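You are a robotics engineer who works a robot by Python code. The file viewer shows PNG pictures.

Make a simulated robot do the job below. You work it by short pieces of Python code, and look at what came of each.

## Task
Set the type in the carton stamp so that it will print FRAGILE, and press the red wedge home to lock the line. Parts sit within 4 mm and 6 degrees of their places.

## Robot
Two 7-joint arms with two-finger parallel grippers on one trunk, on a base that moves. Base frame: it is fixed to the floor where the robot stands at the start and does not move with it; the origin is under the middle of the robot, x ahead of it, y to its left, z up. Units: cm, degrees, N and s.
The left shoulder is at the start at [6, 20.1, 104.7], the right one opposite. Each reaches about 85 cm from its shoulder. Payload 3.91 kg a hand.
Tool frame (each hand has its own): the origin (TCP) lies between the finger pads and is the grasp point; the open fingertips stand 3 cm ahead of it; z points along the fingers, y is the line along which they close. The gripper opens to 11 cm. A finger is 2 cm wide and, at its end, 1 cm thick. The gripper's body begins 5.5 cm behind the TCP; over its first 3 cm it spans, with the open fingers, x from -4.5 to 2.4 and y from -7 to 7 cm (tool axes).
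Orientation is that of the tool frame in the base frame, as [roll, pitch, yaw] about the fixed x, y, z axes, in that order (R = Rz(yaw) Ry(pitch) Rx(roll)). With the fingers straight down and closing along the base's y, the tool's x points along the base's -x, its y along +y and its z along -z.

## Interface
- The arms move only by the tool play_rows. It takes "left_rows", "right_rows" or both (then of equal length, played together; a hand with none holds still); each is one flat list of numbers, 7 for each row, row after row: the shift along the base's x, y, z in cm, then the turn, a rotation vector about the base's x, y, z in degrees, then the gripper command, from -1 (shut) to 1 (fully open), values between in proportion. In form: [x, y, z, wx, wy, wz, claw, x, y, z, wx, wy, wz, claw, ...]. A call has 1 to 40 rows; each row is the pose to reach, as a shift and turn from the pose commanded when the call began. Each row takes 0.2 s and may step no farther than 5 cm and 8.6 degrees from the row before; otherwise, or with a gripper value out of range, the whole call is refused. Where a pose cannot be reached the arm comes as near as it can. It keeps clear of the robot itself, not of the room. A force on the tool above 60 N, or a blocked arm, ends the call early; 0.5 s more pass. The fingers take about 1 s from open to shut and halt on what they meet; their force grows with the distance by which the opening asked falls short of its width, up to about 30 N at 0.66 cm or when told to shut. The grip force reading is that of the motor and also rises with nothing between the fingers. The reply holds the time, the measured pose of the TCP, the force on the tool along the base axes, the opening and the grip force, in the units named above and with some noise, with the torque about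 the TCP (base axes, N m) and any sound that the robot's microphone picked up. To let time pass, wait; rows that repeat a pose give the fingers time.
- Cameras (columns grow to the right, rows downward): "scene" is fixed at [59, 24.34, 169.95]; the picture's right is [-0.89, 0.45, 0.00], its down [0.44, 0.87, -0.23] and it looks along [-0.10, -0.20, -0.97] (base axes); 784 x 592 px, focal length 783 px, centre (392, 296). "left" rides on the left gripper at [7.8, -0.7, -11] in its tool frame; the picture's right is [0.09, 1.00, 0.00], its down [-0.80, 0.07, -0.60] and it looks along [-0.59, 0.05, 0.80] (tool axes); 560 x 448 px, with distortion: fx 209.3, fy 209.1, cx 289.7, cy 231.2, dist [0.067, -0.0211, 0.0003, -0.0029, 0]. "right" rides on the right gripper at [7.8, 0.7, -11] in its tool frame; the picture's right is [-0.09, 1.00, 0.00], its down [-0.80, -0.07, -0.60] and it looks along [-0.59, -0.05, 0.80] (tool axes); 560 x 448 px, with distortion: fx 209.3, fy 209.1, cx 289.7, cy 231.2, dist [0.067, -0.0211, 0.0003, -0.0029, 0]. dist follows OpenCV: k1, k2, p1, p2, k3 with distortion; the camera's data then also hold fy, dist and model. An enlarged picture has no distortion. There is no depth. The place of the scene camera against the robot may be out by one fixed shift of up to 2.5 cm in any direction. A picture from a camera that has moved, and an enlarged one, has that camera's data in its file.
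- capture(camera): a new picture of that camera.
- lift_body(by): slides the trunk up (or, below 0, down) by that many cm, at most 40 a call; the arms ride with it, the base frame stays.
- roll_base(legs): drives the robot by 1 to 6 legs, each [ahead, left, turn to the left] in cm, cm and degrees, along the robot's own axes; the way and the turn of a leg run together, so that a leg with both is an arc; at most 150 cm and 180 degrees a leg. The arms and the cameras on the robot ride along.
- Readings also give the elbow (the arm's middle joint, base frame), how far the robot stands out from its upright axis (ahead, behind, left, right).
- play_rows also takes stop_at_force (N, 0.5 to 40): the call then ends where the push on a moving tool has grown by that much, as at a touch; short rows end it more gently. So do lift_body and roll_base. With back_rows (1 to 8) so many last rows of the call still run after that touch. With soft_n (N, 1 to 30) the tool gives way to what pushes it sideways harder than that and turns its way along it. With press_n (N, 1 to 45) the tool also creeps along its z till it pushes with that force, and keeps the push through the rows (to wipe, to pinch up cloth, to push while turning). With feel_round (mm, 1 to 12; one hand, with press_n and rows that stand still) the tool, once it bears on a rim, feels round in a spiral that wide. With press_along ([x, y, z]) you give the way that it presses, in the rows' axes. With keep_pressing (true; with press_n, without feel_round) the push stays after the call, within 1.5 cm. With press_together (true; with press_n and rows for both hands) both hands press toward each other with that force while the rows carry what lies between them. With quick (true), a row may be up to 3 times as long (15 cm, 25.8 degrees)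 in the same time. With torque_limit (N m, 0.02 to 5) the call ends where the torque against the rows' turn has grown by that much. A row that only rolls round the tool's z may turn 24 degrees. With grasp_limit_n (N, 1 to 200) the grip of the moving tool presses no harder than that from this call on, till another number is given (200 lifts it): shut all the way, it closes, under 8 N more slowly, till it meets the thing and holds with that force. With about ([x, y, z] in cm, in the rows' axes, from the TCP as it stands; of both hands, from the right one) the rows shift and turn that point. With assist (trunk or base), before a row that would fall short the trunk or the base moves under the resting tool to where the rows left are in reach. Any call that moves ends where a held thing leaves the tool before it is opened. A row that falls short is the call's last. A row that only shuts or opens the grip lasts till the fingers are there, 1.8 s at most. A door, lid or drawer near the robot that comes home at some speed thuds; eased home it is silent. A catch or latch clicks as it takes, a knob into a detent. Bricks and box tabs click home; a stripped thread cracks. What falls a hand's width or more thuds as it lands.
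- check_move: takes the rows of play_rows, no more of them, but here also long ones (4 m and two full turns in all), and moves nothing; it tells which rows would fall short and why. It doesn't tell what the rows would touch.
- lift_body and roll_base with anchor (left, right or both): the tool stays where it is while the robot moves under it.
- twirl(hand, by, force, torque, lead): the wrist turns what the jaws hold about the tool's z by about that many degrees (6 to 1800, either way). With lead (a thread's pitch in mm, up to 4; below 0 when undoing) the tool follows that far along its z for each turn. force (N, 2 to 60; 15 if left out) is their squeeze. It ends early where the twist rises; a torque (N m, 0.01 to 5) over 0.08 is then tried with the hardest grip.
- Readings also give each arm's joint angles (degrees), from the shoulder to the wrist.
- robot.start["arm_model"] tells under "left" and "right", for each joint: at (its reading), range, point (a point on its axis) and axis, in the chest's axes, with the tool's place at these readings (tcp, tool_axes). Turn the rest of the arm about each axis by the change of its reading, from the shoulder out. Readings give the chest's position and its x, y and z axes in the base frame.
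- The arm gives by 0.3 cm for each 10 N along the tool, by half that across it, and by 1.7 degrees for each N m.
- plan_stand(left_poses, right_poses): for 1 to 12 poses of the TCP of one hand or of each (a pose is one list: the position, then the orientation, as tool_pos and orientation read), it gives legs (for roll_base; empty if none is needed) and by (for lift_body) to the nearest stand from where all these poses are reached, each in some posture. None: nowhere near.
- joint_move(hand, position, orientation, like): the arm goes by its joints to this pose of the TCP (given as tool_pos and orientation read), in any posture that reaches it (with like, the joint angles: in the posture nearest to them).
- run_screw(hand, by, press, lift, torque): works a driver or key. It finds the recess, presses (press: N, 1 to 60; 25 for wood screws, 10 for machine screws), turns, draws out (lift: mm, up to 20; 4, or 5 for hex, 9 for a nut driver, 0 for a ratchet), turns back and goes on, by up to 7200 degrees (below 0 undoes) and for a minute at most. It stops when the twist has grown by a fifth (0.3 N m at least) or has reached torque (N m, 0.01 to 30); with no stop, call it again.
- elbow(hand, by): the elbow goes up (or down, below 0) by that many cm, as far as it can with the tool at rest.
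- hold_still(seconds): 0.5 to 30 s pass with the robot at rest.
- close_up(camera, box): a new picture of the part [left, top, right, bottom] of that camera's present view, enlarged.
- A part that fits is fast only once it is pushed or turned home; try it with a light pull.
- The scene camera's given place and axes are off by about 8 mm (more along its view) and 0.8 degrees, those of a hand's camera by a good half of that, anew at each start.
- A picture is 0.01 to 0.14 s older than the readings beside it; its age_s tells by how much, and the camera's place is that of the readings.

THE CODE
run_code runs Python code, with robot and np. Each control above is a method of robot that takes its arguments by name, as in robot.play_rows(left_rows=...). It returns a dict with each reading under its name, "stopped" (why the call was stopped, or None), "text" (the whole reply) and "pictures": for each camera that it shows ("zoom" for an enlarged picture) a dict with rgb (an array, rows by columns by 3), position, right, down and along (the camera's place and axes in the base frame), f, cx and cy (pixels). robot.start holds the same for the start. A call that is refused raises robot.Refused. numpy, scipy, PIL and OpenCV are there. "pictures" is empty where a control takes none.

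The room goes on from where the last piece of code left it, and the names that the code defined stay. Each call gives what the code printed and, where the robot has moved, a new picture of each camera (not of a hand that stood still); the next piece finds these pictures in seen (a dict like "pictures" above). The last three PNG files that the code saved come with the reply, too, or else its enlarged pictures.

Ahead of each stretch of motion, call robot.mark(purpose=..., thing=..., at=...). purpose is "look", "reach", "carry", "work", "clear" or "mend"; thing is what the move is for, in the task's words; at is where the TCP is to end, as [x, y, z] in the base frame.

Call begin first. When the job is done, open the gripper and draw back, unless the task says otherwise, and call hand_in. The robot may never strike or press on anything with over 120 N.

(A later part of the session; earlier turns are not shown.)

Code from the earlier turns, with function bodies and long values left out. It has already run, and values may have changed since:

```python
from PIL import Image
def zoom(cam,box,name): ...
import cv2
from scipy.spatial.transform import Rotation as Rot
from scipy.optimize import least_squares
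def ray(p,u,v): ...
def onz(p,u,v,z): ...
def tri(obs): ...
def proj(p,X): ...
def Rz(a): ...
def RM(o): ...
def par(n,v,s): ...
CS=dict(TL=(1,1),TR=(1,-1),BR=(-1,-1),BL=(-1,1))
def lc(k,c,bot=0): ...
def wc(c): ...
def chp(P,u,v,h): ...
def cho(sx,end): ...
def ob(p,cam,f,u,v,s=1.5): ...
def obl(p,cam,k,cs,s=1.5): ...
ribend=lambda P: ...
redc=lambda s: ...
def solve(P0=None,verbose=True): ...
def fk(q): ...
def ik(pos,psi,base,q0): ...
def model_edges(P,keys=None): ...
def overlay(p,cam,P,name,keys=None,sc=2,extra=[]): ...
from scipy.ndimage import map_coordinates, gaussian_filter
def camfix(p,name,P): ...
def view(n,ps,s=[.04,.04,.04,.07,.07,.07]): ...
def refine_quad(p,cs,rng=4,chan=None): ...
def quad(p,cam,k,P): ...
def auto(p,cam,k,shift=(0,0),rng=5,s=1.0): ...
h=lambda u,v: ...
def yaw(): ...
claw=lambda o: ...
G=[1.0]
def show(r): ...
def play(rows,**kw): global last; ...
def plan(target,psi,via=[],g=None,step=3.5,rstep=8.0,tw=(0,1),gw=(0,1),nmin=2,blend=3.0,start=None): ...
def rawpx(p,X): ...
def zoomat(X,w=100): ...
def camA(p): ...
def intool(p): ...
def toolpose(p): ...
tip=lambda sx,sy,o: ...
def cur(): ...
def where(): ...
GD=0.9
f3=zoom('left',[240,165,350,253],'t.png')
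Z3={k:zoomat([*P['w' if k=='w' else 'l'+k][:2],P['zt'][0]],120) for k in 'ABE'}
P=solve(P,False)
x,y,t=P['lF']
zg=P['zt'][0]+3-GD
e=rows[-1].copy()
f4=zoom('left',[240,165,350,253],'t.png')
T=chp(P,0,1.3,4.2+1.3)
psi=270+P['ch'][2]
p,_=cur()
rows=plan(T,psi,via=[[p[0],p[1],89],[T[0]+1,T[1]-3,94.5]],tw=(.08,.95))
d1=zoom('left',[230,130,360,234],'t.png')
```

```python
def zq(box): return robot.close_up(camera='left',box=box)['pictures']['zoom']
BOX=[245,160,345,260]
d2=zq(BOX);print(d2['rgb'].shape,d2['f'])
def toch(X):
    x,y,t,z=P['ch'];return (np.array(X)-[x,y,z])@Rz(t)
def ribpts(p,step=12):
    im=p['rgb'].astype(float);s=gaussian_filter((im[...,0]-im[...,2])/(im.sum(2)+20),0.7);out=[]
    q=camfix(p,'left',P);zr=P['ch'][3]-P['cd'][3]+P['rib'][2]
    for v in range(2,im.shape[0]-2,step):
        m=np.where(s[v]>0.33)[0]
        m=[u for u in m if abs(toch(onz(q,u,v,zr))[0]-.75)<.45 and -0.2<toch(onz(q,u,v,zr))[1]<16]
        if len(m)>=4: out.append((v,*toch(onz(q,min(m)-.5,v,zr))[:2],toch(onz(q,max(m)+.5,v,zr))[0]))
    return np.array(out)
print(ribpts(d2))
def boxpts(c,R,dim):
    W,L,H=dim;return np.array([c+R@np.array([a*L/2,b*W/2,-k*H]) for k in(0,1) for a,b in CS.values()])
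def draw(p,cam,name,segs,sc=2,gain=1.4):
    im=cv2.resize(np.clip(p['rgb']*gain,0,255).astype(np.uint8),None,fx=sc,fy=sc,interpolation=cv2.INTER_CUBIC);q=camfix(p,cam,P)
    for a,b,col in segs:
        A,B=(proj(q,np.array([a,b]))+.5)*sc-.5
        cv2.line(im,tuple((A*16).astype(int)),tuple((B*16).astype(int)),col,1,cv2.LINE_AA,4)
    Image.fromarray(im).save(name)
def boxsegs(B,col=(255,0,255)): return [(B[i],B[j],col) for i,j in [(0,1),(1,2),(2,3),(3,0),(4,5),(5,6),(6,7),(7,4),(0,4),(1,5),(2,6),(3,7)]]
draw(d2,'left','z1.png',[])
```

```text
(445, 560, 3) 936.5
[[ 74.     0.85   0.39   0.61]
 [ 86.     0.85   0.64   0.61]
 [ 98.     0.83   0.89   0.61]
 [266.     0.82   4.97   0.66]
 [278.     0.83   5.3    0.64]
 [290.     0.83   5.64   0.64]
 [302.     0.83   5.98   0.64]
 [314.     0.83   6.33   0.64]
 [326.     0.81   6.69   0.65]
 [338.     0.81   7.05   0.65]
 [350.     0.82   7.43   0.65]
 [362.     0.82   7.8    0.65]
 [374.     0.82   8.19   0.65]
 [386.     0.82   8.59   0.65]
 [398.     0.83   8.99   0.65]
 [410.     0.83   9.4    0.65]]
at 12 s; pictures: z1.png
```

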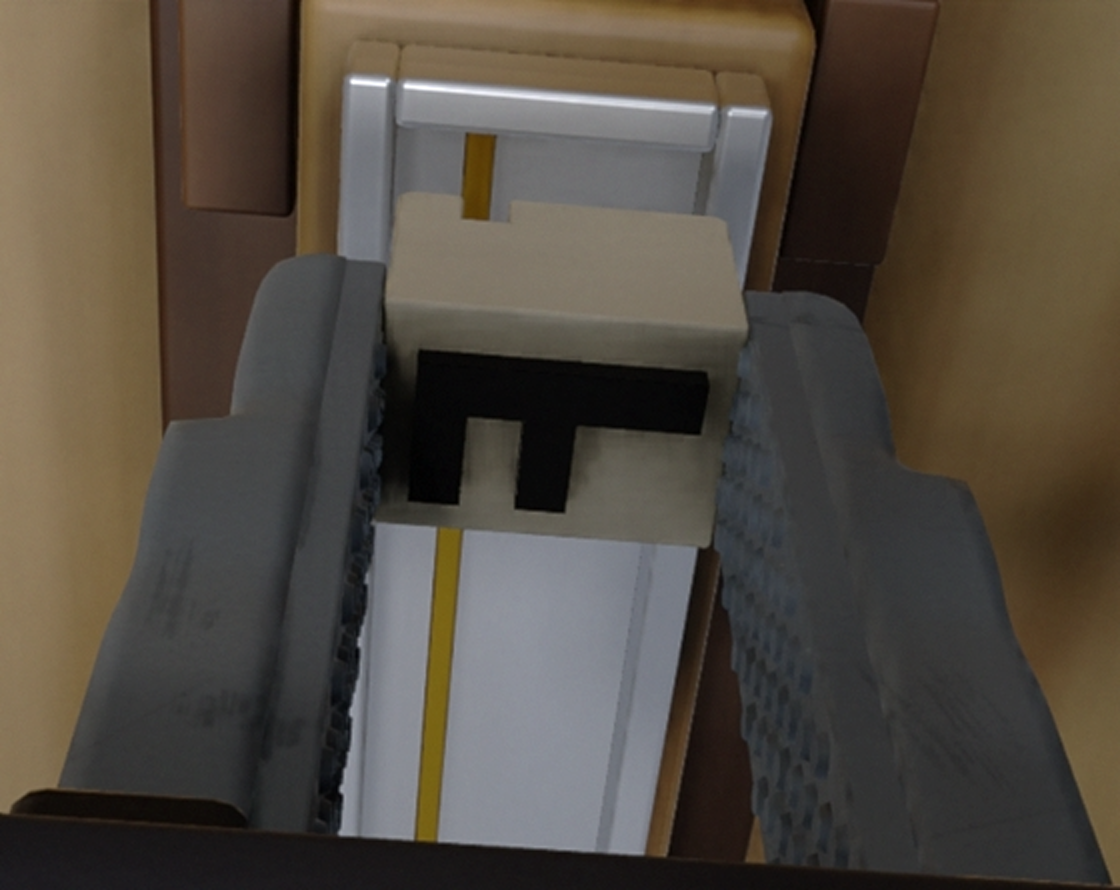

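```python
q=camfix(d2,'left',P);zc=P['ch'][3]
for nm,uv,dz in [('seamL',(398,100),-.05),('seamR',(717,128),-.05),('inner',(550,137),-.03),('outL',(339,200),-.05),('outR',(757,200),-.05),('floorR',(614,700),-.87),('wall inner R',(630,700),-.05),('outR2',(671,700),-.05),('outer base',(560,57),-1.0),('outer top',(560,86),0)]:
    print(nm,toch(onz(q,*h(*uv),zc+dz)))
def fitheld(p,uv):
    """uv: near-top L,R; far-top L,R; near-bottom L,R (picture px). pose of the top face's middle in the tool"""
    q=camfix(intool(p),'left',P);W,L,H=P['dim']
    M=np.array([[W/2,-L/2,0],[W/2,L/2,0],[-W/2,-L/2,0],[-W/2,L/2,0],[W/2,-L/2,H],[W/2,L/2,H]])
    def res(x): return np.r_[(proj(q,x[:3]+Rot.from_rotvec(x[3:],degrees=True).apply(M))-uv).ravel(),x[3:]/1.0]
    o=least_squares(res,[0,0,2.1,0,0,0]);print('held',o.x,'res',o.fun[:12].std());return o.x
hp=fitheld(d2,np.array([h(*a) for a in [(386,296),(748,326),(373,521),(710,547),(396,192),(726,217)]]))
pg,Rg=toolpose(f4);print('expected',Rg.T@(np.array([*P['lF'][:2],P['zt'][0]])-pg))
p,R=cur();print('top',toch(p+R@hp[:3]),'bottom',toch(p+R@(hp[:3]+[0,0,2.1])))
```

```text
seamL [ 1.54 -0.25 -0.05]
seamR [-1.51 -0.24 -0.05]
inner [ 0.07 -0.02 -0.03]
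outL [ 2.07  0.81 -0.05]
outR [-2.01  0.45 -0.05]
floorR [-1.46  7.45 -0.87]
wall inner R [-1.54  6.79 -0.05]
outR2 [-2.02  6.74 -0.05]
outer base [ 0.01 -0.46 -1.  ]
outer top [ 0.03 -0.54  0.  ]
held [ 0.02 -0.01  2.08  0.34 -0.09 -0.  ] res 0.44727060860691753
expected [-0.13  0.06  2.08]
top [-0.04  1.18  3.39] bottom [-0.04  1.17  1.29]
at 12 s; pictures: none, as the robot has not moved
```

```python
def chd(u,v,h): return Rz(P['ch'][2])@np.array([u,v,h],float)
def rrow(u,v,h,g=None,w=(0,0,0)): return [*chd(u,v,h),*w,G[0] if g is None else g]
rows=[rrow(.065,.05,-z,w=(0,0,.1)) for z in (.5,1.0,1.3,1.6,1.85,2.05,2.2,2.3,2.4,2.5)]
r=play(rows,stop_at_force=3.0);p,R=where();print('bottom',toch(p+R@(hp[:3]+[0,0,2.1])))
d3=zq(BOX);draw(d3,'left','z1.png',[(a(P),b(P),(0,255,0)) for k,a,b in model_edges(P,['ch'])]);print(ribpts(d3,24))
```

```text
t 14.1 pos [60.69, 20.88, 88.75] [179.8, 0.1, -94.6] F [0.1, 0.5, -0.2] T [0.03, -0.04, 0.0] open 2.92 17.1 q [-0.2, 20.5, -37.1, 115.7, -7.3, 36.5, 77.3] elbow [42.06, 18.14, 134.41] stopped stopped in row 9 (left hand): the force on the tool changed by as much as was asked; the commanded pose now lies on the row's line, as far along as the tool got {}
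cam-derived [60.63 20.73 88.76] [179.91 359.98 265.3 ]
bottom [ 0.07  1.25 -0.87]
[[266.     0.85   3.61   0.71]
 [290.     0.87   4.2    0.67]
 [314.     0.85   4.81   0.67]
 [338.     0.86   5.44   0.67]
 [362.     0.84   6.1    0.67]
 [386.     0.84   6.79   0.67]
 [410.     0.84   7.5    0.66]]
at 14 s; pictures: scene, left, z1.png
```

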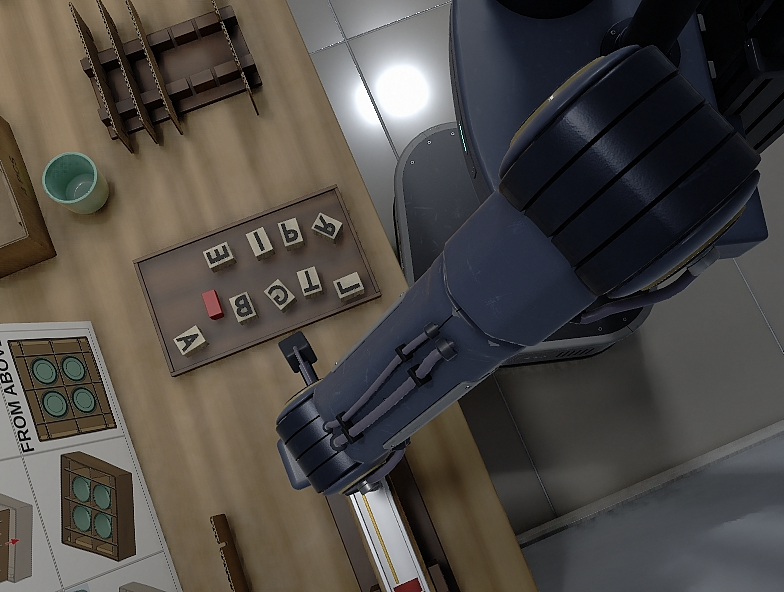

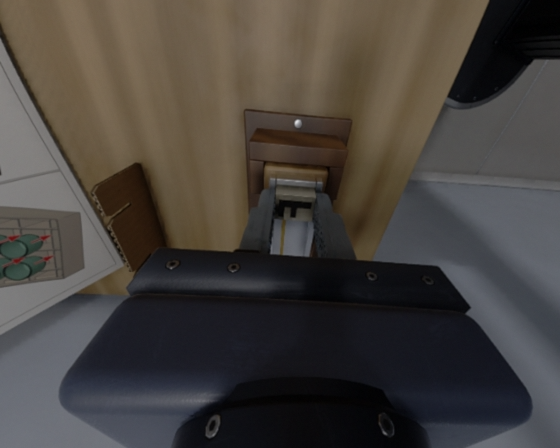

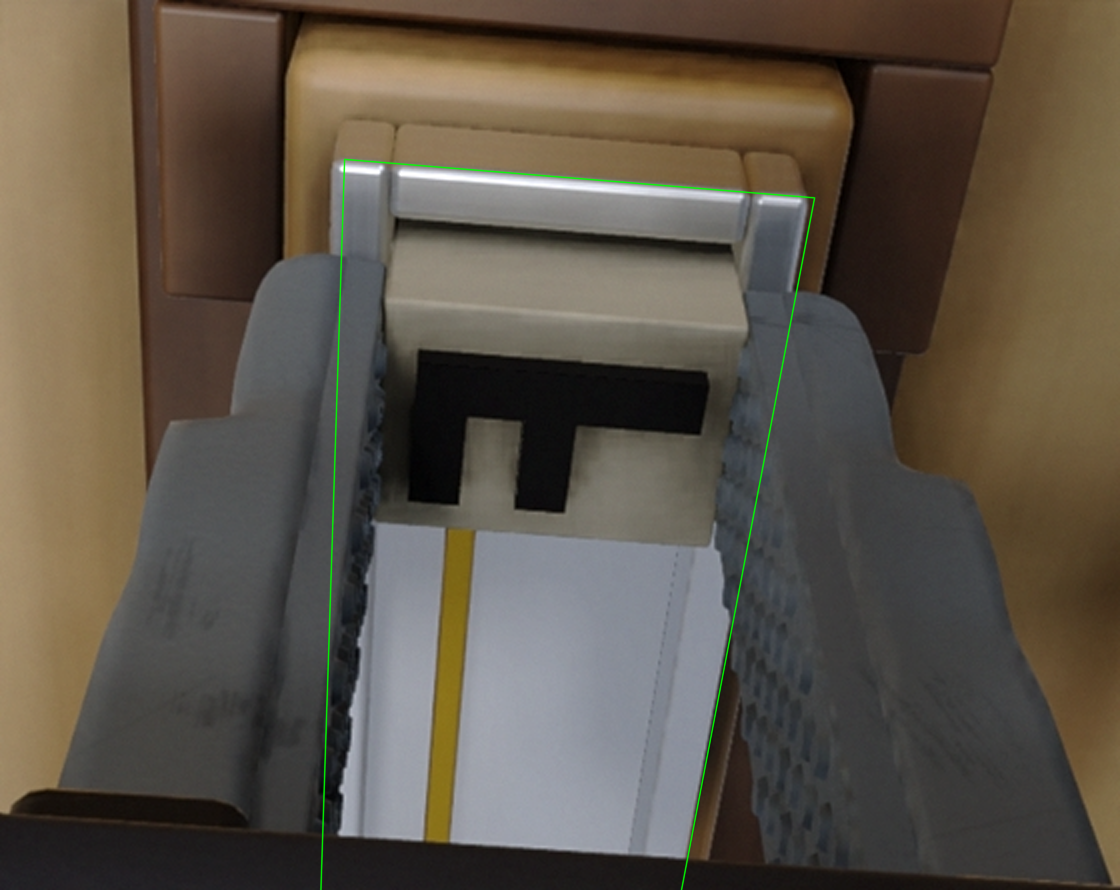

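```python
r=play([rrow(0,-v,0) for v in (.1,.18,.25,.3)],stop_at_force=2.5);p,R=where();print('bottom',toch(p+R@(hp[:3]+[0,0,2.1])))
d4=zq(BOX);draw(d4,'left','z1.png',[(a(P),b(P),(0,255,0)) for k,a,b in model_edges(P,['ch'])])
```

```text
t 15.3 pos [60.73, 20.84, 88.76] [179.8, 0.1, -94.6] F [-0.2, 0.1, 0.1] T [0.03, 0.05, 0.0] open 2.92 17.7 q [-0.2, 20.5, -37.1, 115.6, -7.3, 36.5, 77.4] elbow [42.06, 18.14, 134.41] stopped stopped in row 3 (left hand): the force on the tool changed by as much as was asked; the commanded pose now lies on the row's line, as far along as the tool got {}
cam-derived [60.68 20.68 88.77] [179.91 359.98 265.31]
bottom [ 0.12  1.21 -0.86]
at 15 s; pictures: scene, z1.png
```

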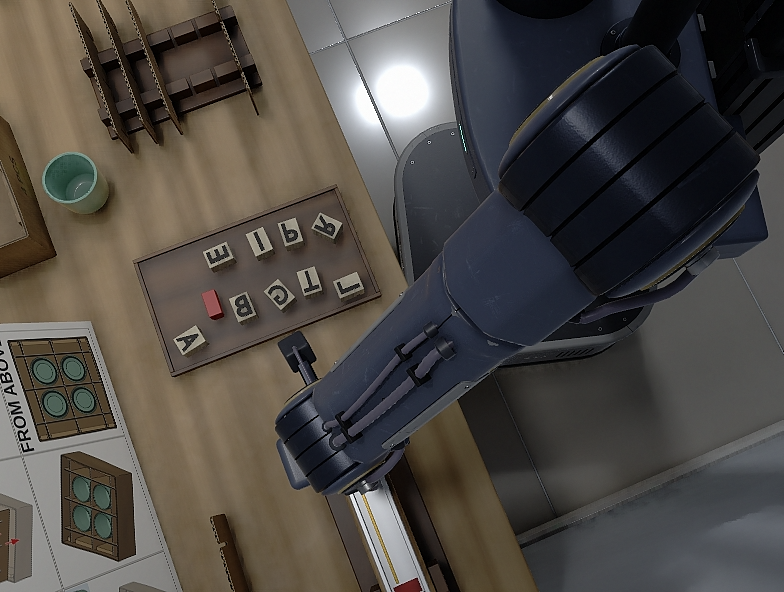

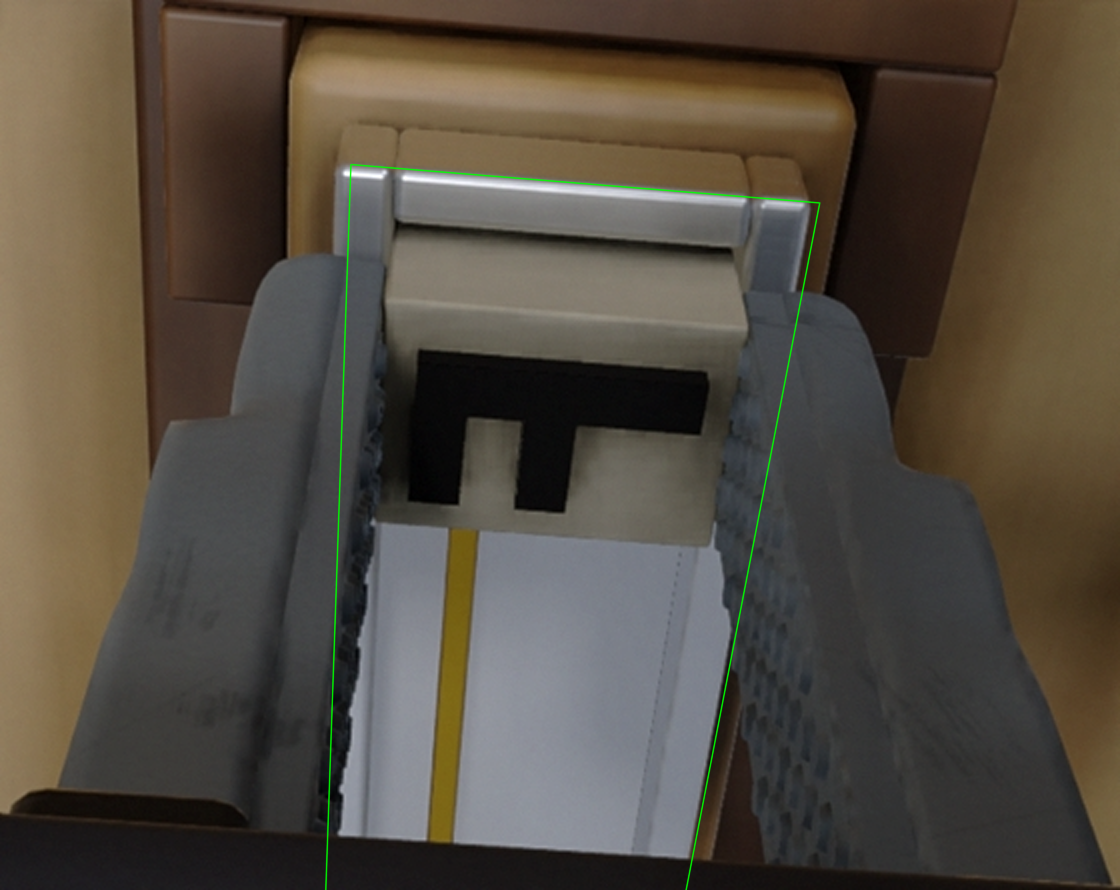

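```python
def release_and_go(k,psi,op=3.8,off=(0,0),hov=1.0):
    x,y=P['w' if k=='w' else 'l'+k][:2]+np.array(off);zg=P['zt'][0]+3-GD
    p,R=cur()
    robot.mark(purpose='clear',thing='type in the stamp',at=[float(p[0]),float(p[1]),float(p[2])])
    play([[0,0,0,0,0,0,claw(op)]])
    robot.mark(purpose='reach',thing='red wedge' if k=='w' else 'type '+k,at=[float(x),float(y),float(zg)])
    p,R=cur()
    rows=plan([x,y,zg+GD+hov],psi,via=[[p[0],p[1],p[2]+4.5],[x,y,91.5]],tw=(.07,.92),blend=2.6);print(len(rows))
    play(rows);where()
def look_letter(k,name='z1.png'):
    z=zq([240,150,350,238]);pr=quad(z,'left',k,P)
    cs=refine_quad(z,pr,14)
    if all(cs): cs=refine_quad(z,cs,3)
    q=camfix(z,'left',P);zt=P['zt'][0]
    segs=[(a(P),b(P),(0,255,0)) for kk,a,b in model_edges(P,[k])]
    out=None
    if all(cs):
        X=np.array([onz(q,u,v,zt) for u,v in cs]);c=X.mean(0);up=(X[0]+X[1]-X[2]-X[3])/2;lf=(X[0]+X[3]-X[1]-X[2])/2
        th=np.degrees(np.arctan2(up[1],up[0]));print(k,'seen',c,th,'size',np.linalg.norm(up),np.linalg.norm(lf),'model',P['w' if k=='w' else 'l'+k])
        segs+=[(X[i],X[(i+1)%4],(255,0,255)) for i in range(4)];out=c
    draw(z,'left',name,segs);return out
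release_and_go('R',(P['lR'][2]+90)%360)
cR=look_letter('R')
```

```text
t 16.0 pos [60.85, 20.64, 88.74] [179.8, 0.1, -94.6] F [0.1, 0.4, -0.2] T [0.03, -0.04, -0.01] open 3.8 0.0 q [-0.2, 20.8, -37.0, 115.5, -7.2, 36.5, 77.4] elbow [42.11, 17.99, 134.4] stopped None {'left_mean force': [-0.15, 0.28, -0.04], 'right_mean force': [0.02, -0.11, -0.06]}
12
t 18.8 pos [52.08, -3.84, 84.84] [179.9, 0.0, -143.0] F [-0.9, 0.1, 0.1] T [-0.01, 0.0, 0.01] open 3.8 0.1 q [-29.3, 36.1, -20.0, 126.4, -19.2, 24.9, 87.8] elbow [43.76, 6.41, 133.72] stopped None {}
cam-derived [51.98 -4.07 84.78] [179.89 359.92 217.13]
R seen [51.96 -3.97 80.8 ] 127.05060847392086 size 2.987597230763077 2.2072926310194103 model [ 52.06  -3.89 126.93]
at 19 s; pictures: scene, left, z1.png
```

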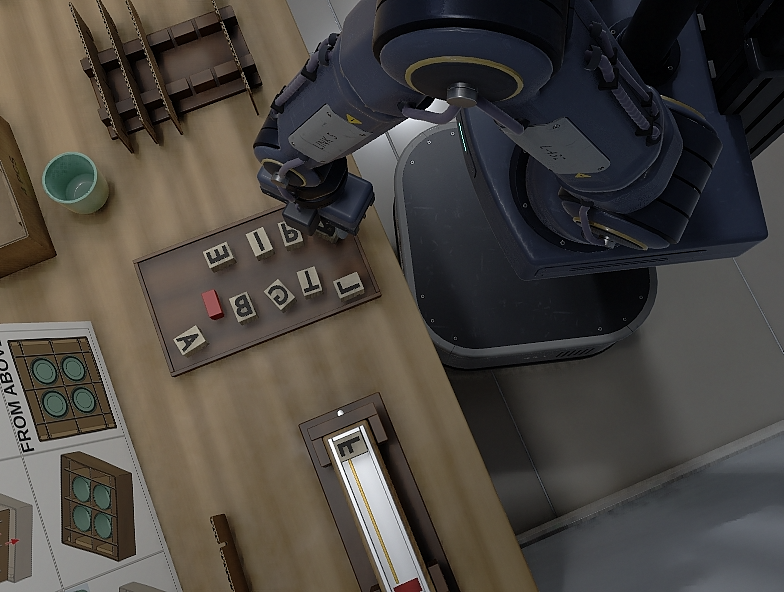

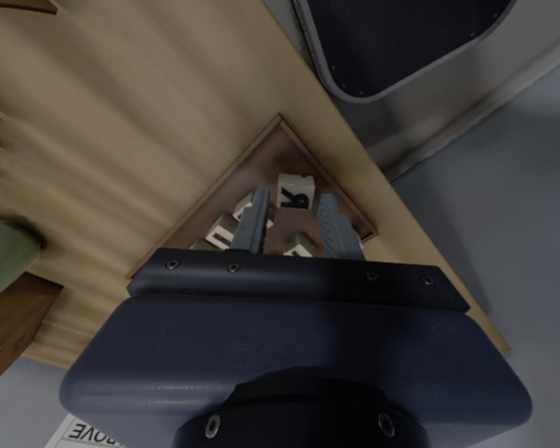

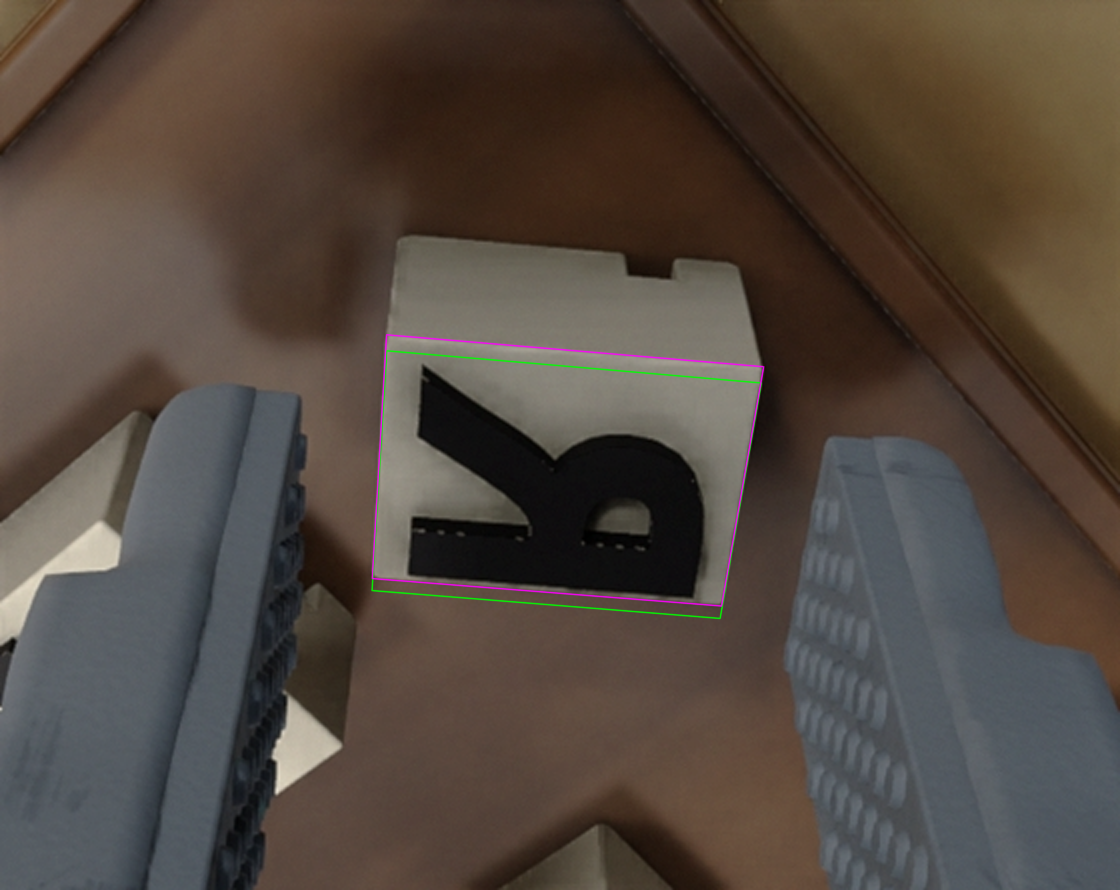

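```python
def grip(c,psi,gd=None):
    zg=P['zt'][0]+3-(gd or GD)
    r=play(plan([c[0],c[1],zg],psi,step=.6),stop_at_force=6)
    if r['stopped']: raise RuntimeError('touched')
    where();r=play([[0,0,0,0,0,0,-1]],grasp_limit_n=20)
    if not 2.6<r['left_opening']<3.1: raise RuntimeError('grip')
def carry(k,v,side):
    T=chp(P,0.05,v,4.2+1.5);psi=side+P['ch'][2]
    robot.mark(purpose='carry',thing='red wedge' if k=='w' else 'type '+k,at=[float(a) for a in chp(P,0.05,v-.2,3.3)])
    p,_=cur()
    rows=plan(T,psi,via=[[p[0],p[1],89.5],[T[0]+(p[0]-T[0])*.15,min(T[1]-4,18),95.2],[T[0],T[1]-.3,95]],tw=(.07,.95));print(len(rows))
    play(rows);where()
grip(cR,217.0)
carry('R',3.3+.35,90)
d=zq(BOX);draw(d,'left','z1.png',[(a(P),b(P),(0,255,0)) for k,a,b in model_edges(P,['ch'])]);print(ribpts(d,12))
```

```text
t 20.1 pos [51.96, -3.82, 82.93] [179.8, -0.1, -143.0] F [0.6, 0.2, -0.5] T [0.01, -0.01, -0.01] open 3.8 0.0 q [-28.4, 39.5, -20.4, 126.8, -19.4, 21.0, 87.9] elbow [44.82, 4.77, 132.46] stopped None {}
cam-derived [51.78 -3.77 83.  ] [179.91 359.81 217.07]
t 21.0 pos [52.0, -3.83, 82.92] [-179.9, 0.1, -143.3] F [0.6, 0.7, 1.1] T [-0.02, -0.01, 0.04] open 2.89 18.3 q [-28.5, 39.5, -20.5, 126.9, -19.6, 20.6, 87.8] elbow [44.82, 4.77, 132.46] stopped None {'left_mean force': [0.07, 0.16, 0.42], 'right_mean force': [-0.12, -0.14, 0.3]}
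21
t 25.7 pos [60.93, 23.32, 91.09] [179.9, 0.2, 85.6] F [0.3, 0.4, -0.3] T [-0.02, 0.05, 0.01] open 2.89 17.2 q [22.7, 14.0, -13.1, 113.0, -19.3, 43.2, -96.1] elbow [39.56, 22.87, 134.48] stopped None {}
cam-derived [60.89 23.4  91.09] [179.9  359.94  85.54]
[[  2.     0.71   6.28   0.94]
 [ 14.     0.7    6.05   0.95]
 [ 26.     0.69   5.81   0.95]
 [ 38.     0.7    5.57   0.96]
 [ 50.     0.71   5.33   0.95]
 [ 62.     0.71   5.08   0.96]
 [ 74.     0.72   4.83   0.96]
 [ 86.     0.71   4.58   0.95]
 [ 98.     0.72   4.32   0.96]
 [110.     0.83   4.07   0.95]]
at 26 s; pictures: scene, left, z1.png
```

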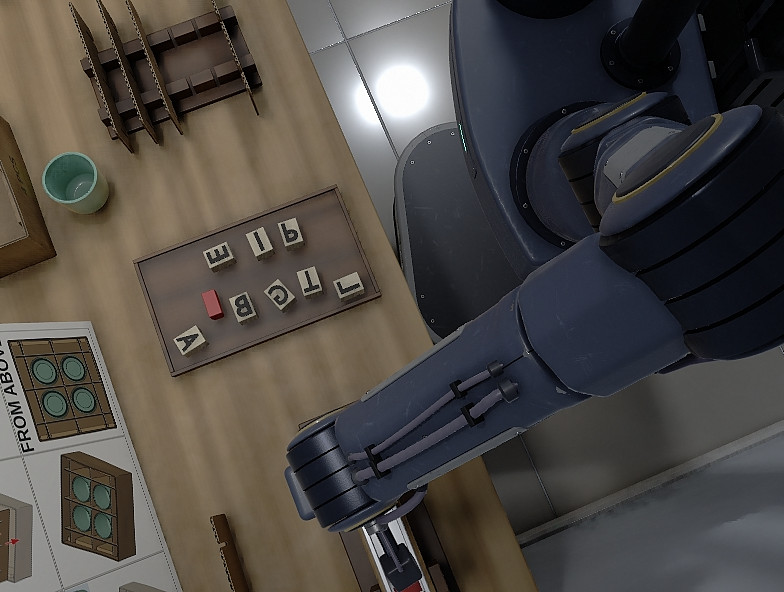

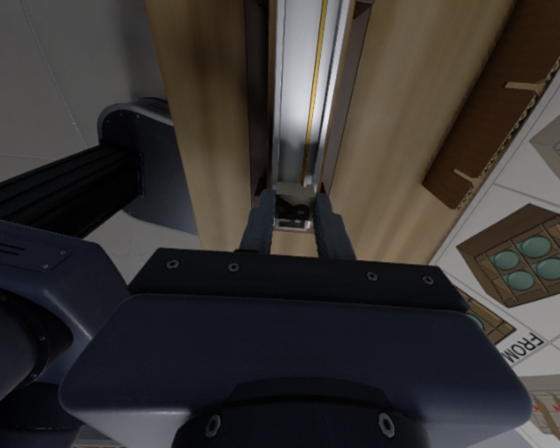

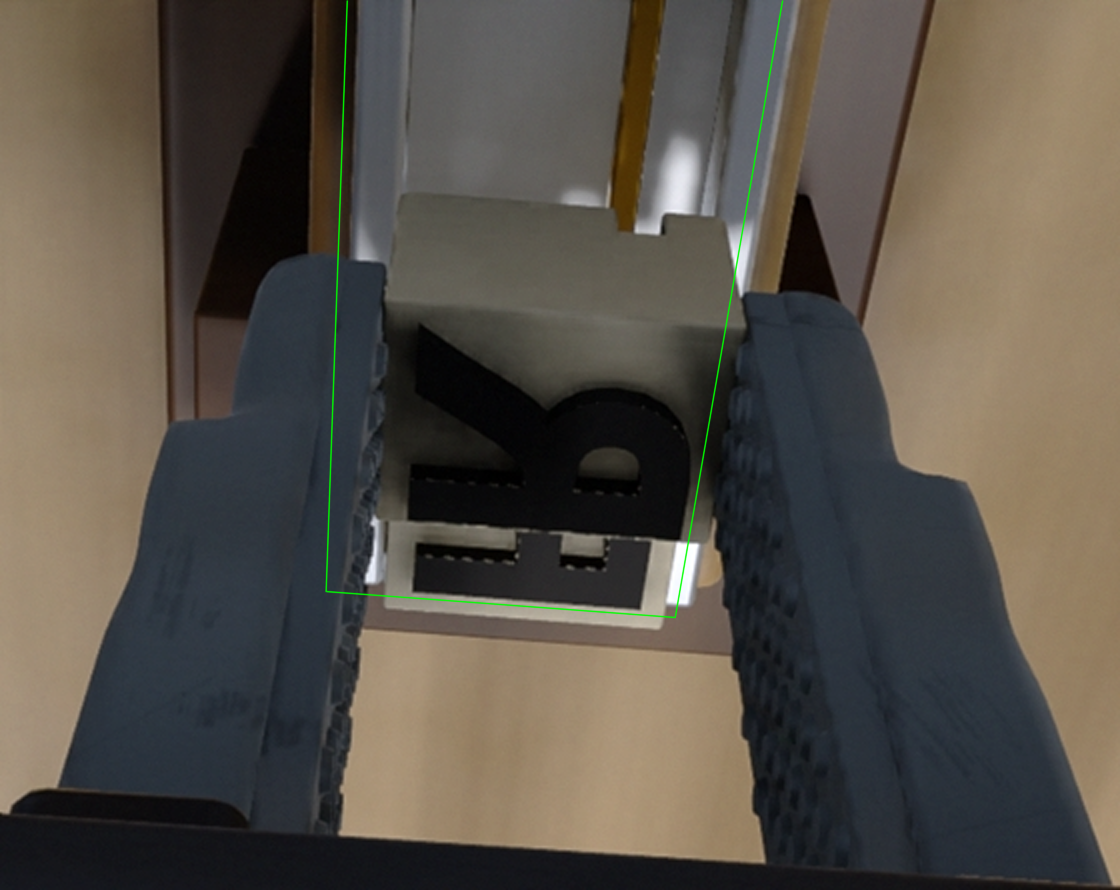

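```python
q=camfix(d,'left',P)
hp=fitheld(d,np.array([h(*a) for a in [(386,296),(748,326),(373,520),(709,544),(398,192),(726,217)]]))
p,R=toolpose(d);print('bottom',toch(p+R@(hp[:3]+[0,0,2.1])))
for nm,uv,dz in [('F far L',(383,608),1.23),('F far R',(661,629),1.23),('wall out',(693,606),0)]:
    print(nm,toch(onz(q,*h(*uv),zc+dz)))
e=zq([255,0,380,100]);print(ribpts(e,60))
```

```text
held [-0.01 -0.    2.14  0.2   0.06 -0.04] res 0.3654637498674893
bottom [0.12 3.95 1.4 ]
F far L [-1.31  0.25  1.23]
F far R [1.67 0.24 1.23]
wall out [ 2.19 -0.29  0.  ]
[[ 2.    0.67 15.37  0.89]]
at 26 s; pictures: 081_zoom.png
```

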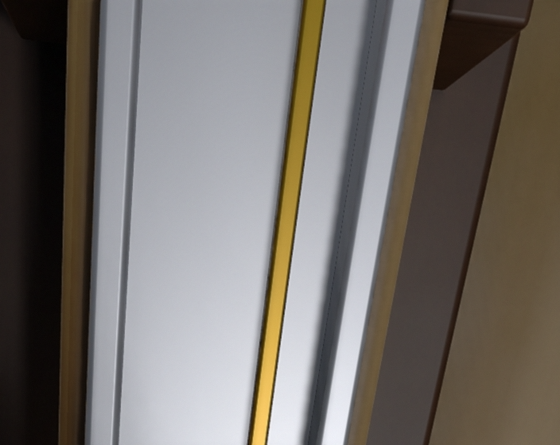

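```python
def insert(du,gap,hb,dyaw=0,extra=0.08,f=4.0):
    """du: shift across; gap: present gap to the line; hb: height of the foot over the rim"""
    D=hb+0.87-0.06;dv=-(gap-0.22);w=(0,0,dyaw)
    zs=np.linspace(0,D,7)[1:]
    rows=[rrow(du,dv*min(1,(i+1)/4),-z,w=w) for i,z in enumerate(zs)]
    rows+=[rrow(du,dv-.15,-D,w=w),rrow(du,dv-.22-extra,-D-.03,w=w),rrow(du,dv-.22-extra,-D-.12,w=w)]
    r=play(rows,stop_at_force=f);p,R=where();print('bottom',toch(p+R@(hp[:3]+[0,0,2.1])),'by reading',toch(np.array(r['left_tool_pos'])+R@(hp[:3]+[0,0,2.1])))
    d=zq(BOX);draw(d,'left','z1.png',[(a(P),b(P),(0,255,0)) for k,a,b in model_edges(P,['ch'])]);return d
d=insert(0.01,0.40,1.40,dyaw=0.1)
```

```text
t 27.7 pos [60.74, 23.09, 88.88] [179.9, 0.2, 85.7] F [0.8, 0.8, 2.9] T [-0.02, 0.02, 0.01] open 2.89 17.1 q [23.4, 17.1, -13.4, 114.0, -19.6, 38.9, -95.5] elbow [41.07, 22.96, 133.57] stopped stopped in row 7 (left hand): the force on the tool changed by as much as was asked; the commanded pose now lies on the row's line, as far along as the tool got {}
cam-derived [60.71 23.1  88.89] [180.16 359.96  85.5 ]
bottom [-0.07  3.64 -0.8 ] by reading [-0.03  3.63 -0.81]
at 28 s; pictures: scene, left, z1.png
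```

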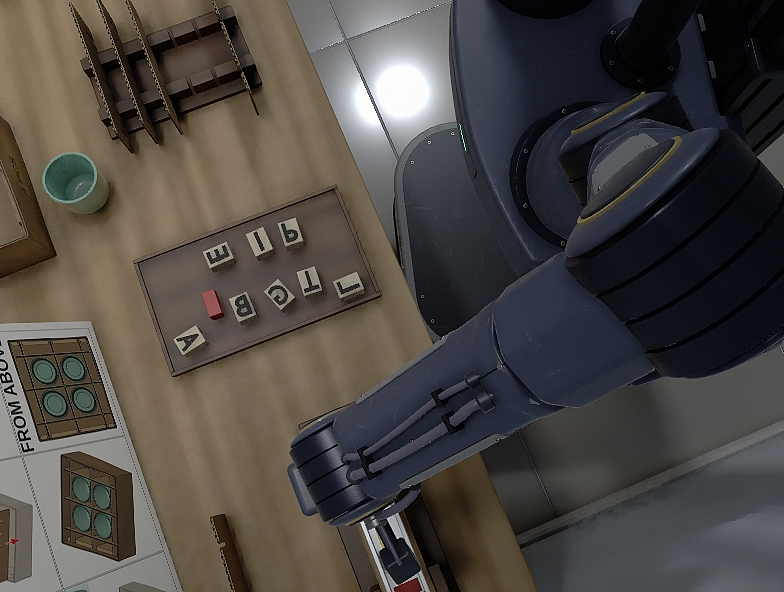

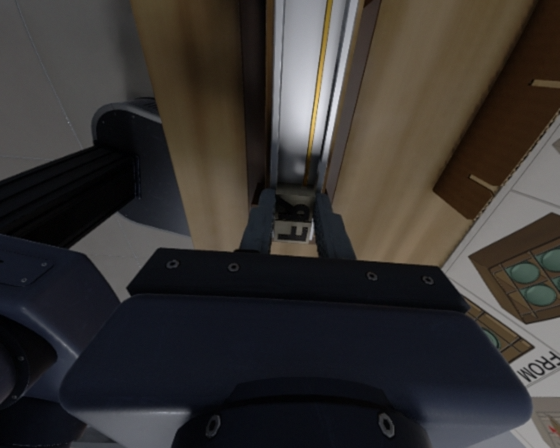

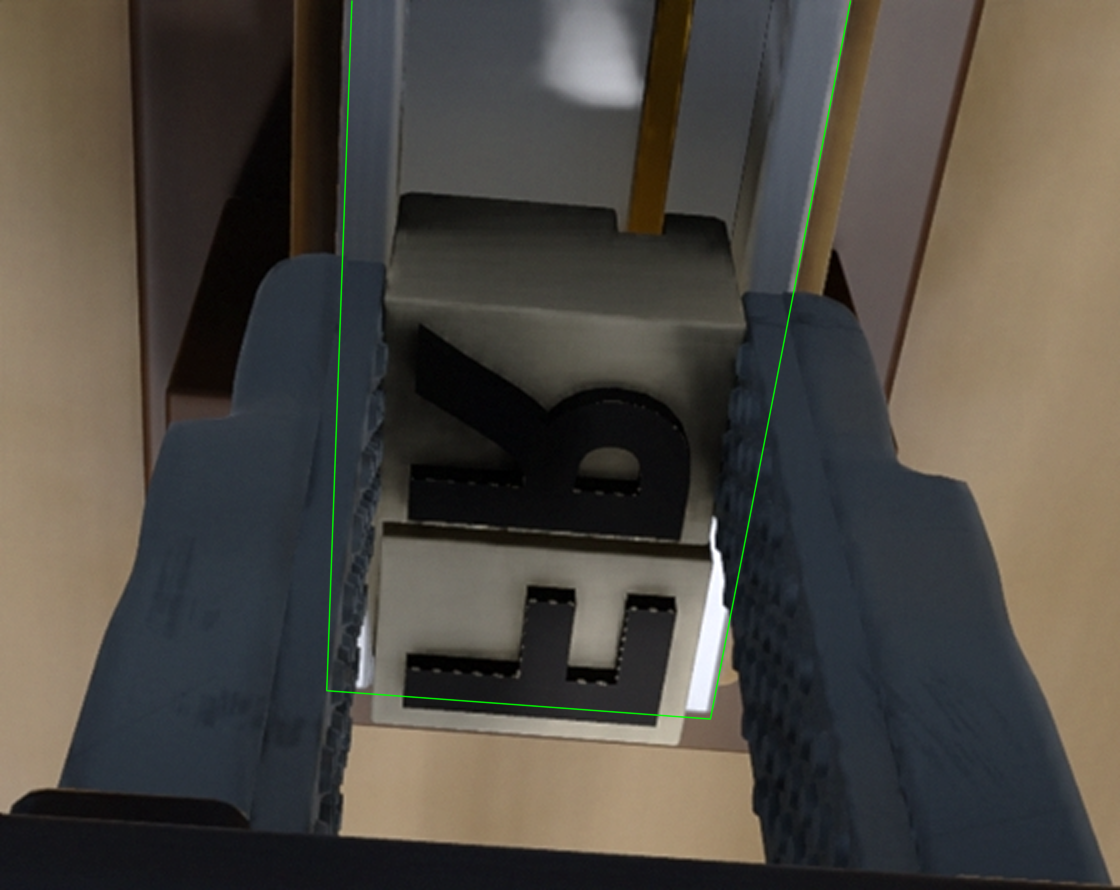

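```python
r=play([rrow(.02,-.12,.02),rrow(.03,-.24,.02)])
d=zq(BOX);draw(d,'left','z2.png',[])
release_and_go('A',(P['lA'][2]-90)%360)
cA=look_letter('A')
s=zoom('scene',[290,400,420,498],'z3.png')
```

```text
t 28.2 pos [60.77, 23.03, 88.99] [179.9, 0.1, 85.7] F [0.2, 0.5, 2.5] T [0.06, 0.0, -0.02] open 2.89 17.5 q [23.0, 17.1, -13.4, 114.2, -19.8, 38.9, -94.9] elbow [40.9, 22.8, 133.71] stopped None {}
t 29.1 pos [60.92, 22.81, 88.64] [-180.0, 0.1, 85.7] F [-0.2, -0.3, -0.1] T [0.05, -0.02, 0.0] open 3.79 0.0 q [22.9, 17.3, -13.4, 114.3, -19.9, 38.8, -94.7] elbow [40.98, 22.79, 133.62] stopped None {'left_mean force': [0.35, 0.38, 1.55], 'right_mean force': [-0.21, 0.29, 0.04]}
12
t 32.0 pos [72.07, 1.38, 84.83] [179.9, 0.1, 96.6] F [-0.4, -0.2, 0.1] T [0.0, -0.01, -0.02] open 3.79 0.0 q [0.7, 44.1, -8.2, 90.7, -20.5, 44.8, -54.8] elbow [52.43, 11.8, 127.5] stopped None {}
cam-derived [72.06  1.31 84.71] [179.79 359.93  96.67]
A seen [72.    1.38 80.8 ] -173.75294794014025 size 2.9761570193937703 2.1735350634515087 model [ 71.95   1.33 186.69]
at 32 s; pictures: scene, left, z2.png, z1.png, z3.png
```

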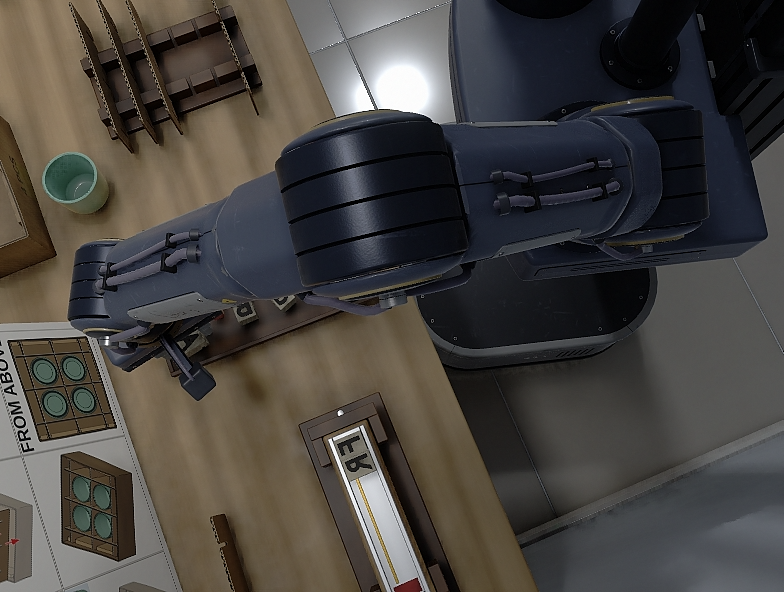

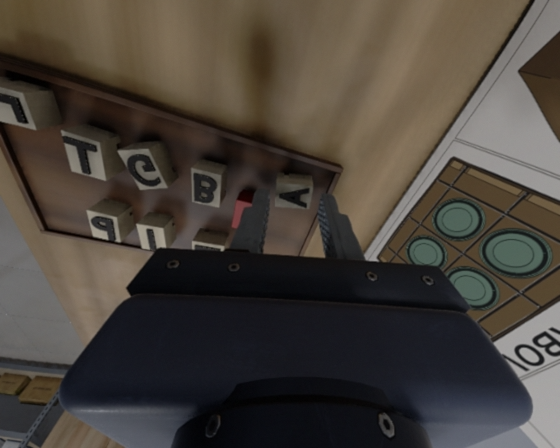

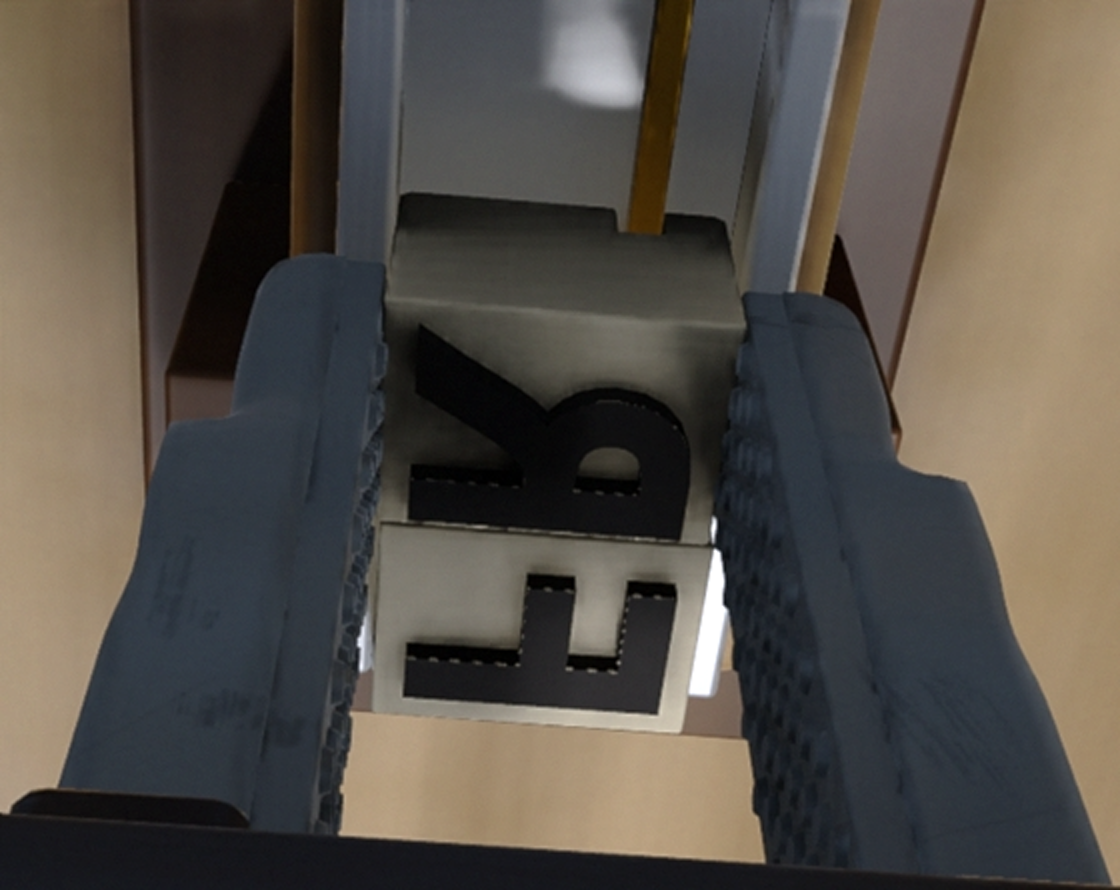

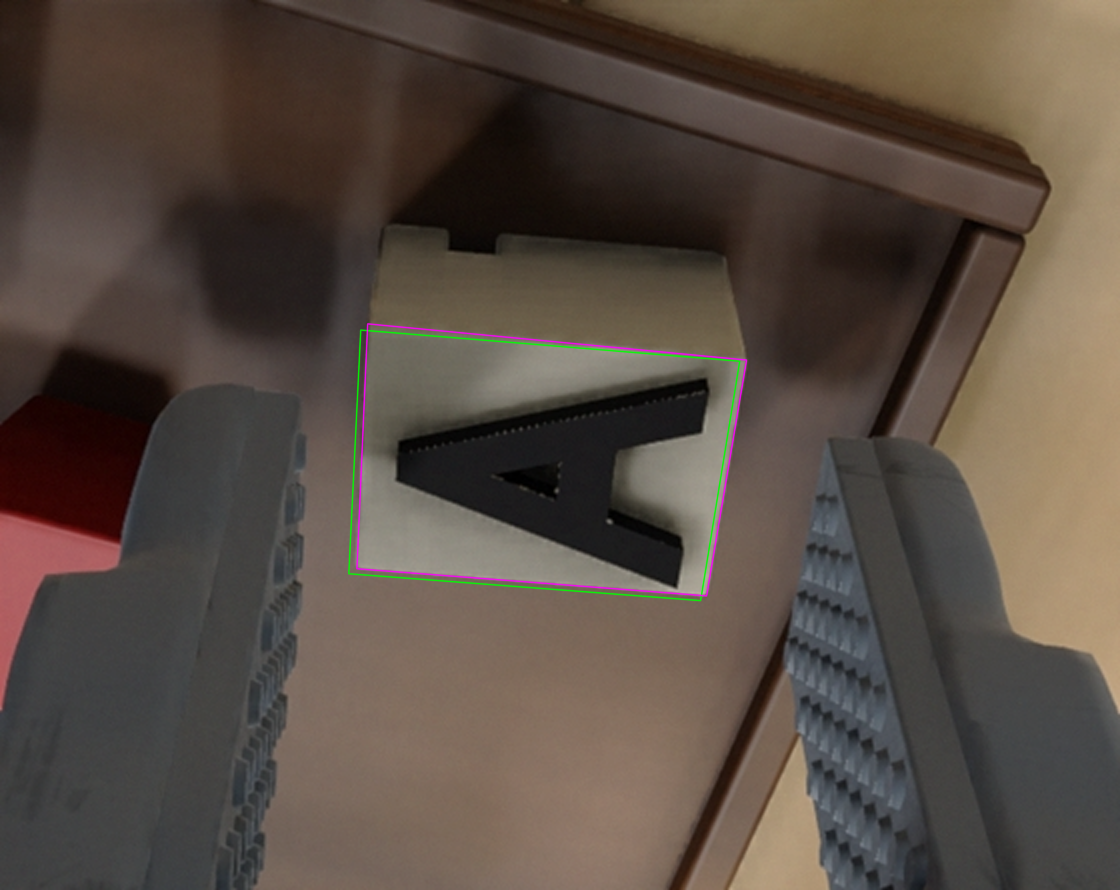

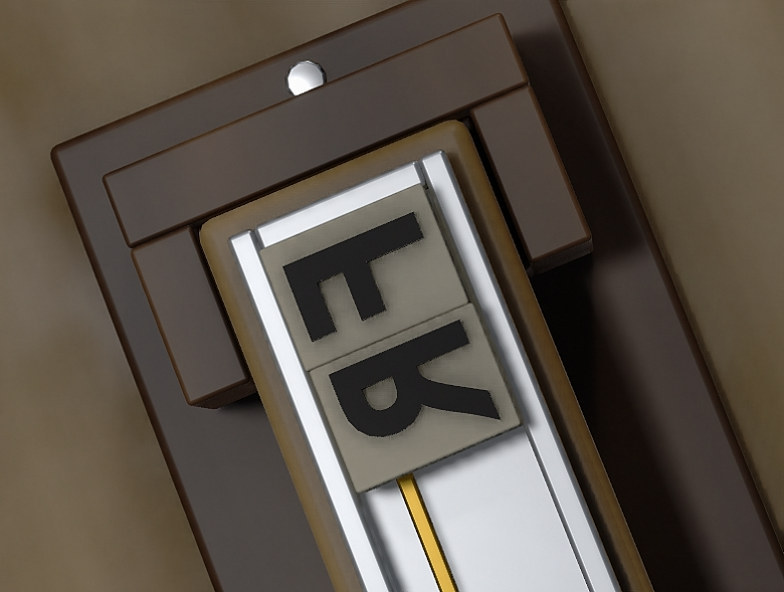

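```python
grip(cA+[.03,0,0],96.6)
carry('A',5.5+.4,270)
def chsegs(): return [(a(P),b(P),(0,255,0)) for k,a,b in model_edges(P,['ch'])]
def ribpts(p,step=12):
    im=p['rgb'].astype(float);s=gaussian_filter((im[...,0]-im[...,2])/(im.sum(2)+20),0.7);b=im[...,2];out=[]
    q=camfix(p,'left',P);zr=P['ch'][3]-P['cd'][3]+0.2
    for v in range(2,im.shape[0]-2,step):
        m=[u for u in np.where(s[v]>0.27)[0] if abs(toch(onz(q,u,v,zr))[0]-.75)<.45]
        if len(m)>=4:
            a,c=min(m),max(m);mid=(a+c)//2;lo=b[v,a:c+1].min();e=[]
            for sg,o in((-1,a-5),(1,c+5)):
                th=(lo+b[v,o])/2;u=mid
                while u!=o and b[v,u+sg]<th:u+=sg
                e.append(u+sg*np.clip((th-b[v,u])/(b[v,u+sg]-b[v,u]+1e-6),0,1))
            A,C=toch(onz(q,e[0],v,zr)),toch(onz(q,e[1],v,zr));out.append(((A[1]+C[1])/2,(A[0]+C[0])/2,abs(A[0]-C[0])))
    return np.array(out)
d=zq(BOX);draw(d,'left','z1.png',chsegs());print(ribpts(d,18).T)
print('earlier F hover',ribpts(d2,24).T)
```

```text
t 33.3 pos [72.03, 1.54, 82.97] [-179.7, 0.4, 96.6] F [-0.5, 0.7, -0.1] T [-0.02, 0.02, 0.03] open 3.79 0.0 q [1.9, 45.9, -7.9, 90.6, -20.4, 42.8, -55.2] elbow [53.0, 11.73, 126.57] stopped None {}
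cam-derived [71.95  1.4  83.22] [180.12   0.33  96.53]
t 34.2 pos [72.01, 1.53, 82.97] [-179.6, 0.4, 96.6] F [-0.3, -1.0, 3.2] T [-0.04, 0.0, 0.01] open 2.9 17.4 q [1.8, 46.0, -7.9, 90.6, -20.4, 43.0, -55.2] elbow [53.0, 11.73, 126.57] stopped None {'left_mean force': [0.2, 0.5, 0.86], 'right_mean force': [-0.1, -0.21, 0.03]}
25
t 39.7 pos [61.17, 25.65, 91.09] [180.0, 0.3, -94.4] F [-0.3, 0.8, -0.3] T [0.0, 0.0, 0.02] open 2.9 17.6 q [-5.7, 20.9, -52.5, 111.0, 2.5, 41.8, 61.7] elbow [42.25, 16.82, 134.65] stopped None {}
cam-derived [61.17 25.5  91.03] [179.99   0.17 265.65]
[[ 5.36  5.75 10.19 10.7  11.23 11.77 12.33 12.91 13.5  14.11 14.74]
 [ 0.92  0.93  0.92  0.92  0.92  0.92  0.91  0.91  0.91  0.91  0.91]
 [ 0.3   0.3   0.29  0.3   0.3   0.3   0.3   0.29  0.3   0.3   0.29]]
earlier F hover [[0.41 0.93 5.03 5.7  6.4  7.12 7.88 8.66 9.48]
 [0.73 0.73 0.73 0.74 0.73 0.74 0.74 0.74 0.74]
 [0.3  0.29 0.3  0.3  0.3  0.29 0.3  0.29 0.29]]
at 40 s; pictures: scene, left, z1.png
```

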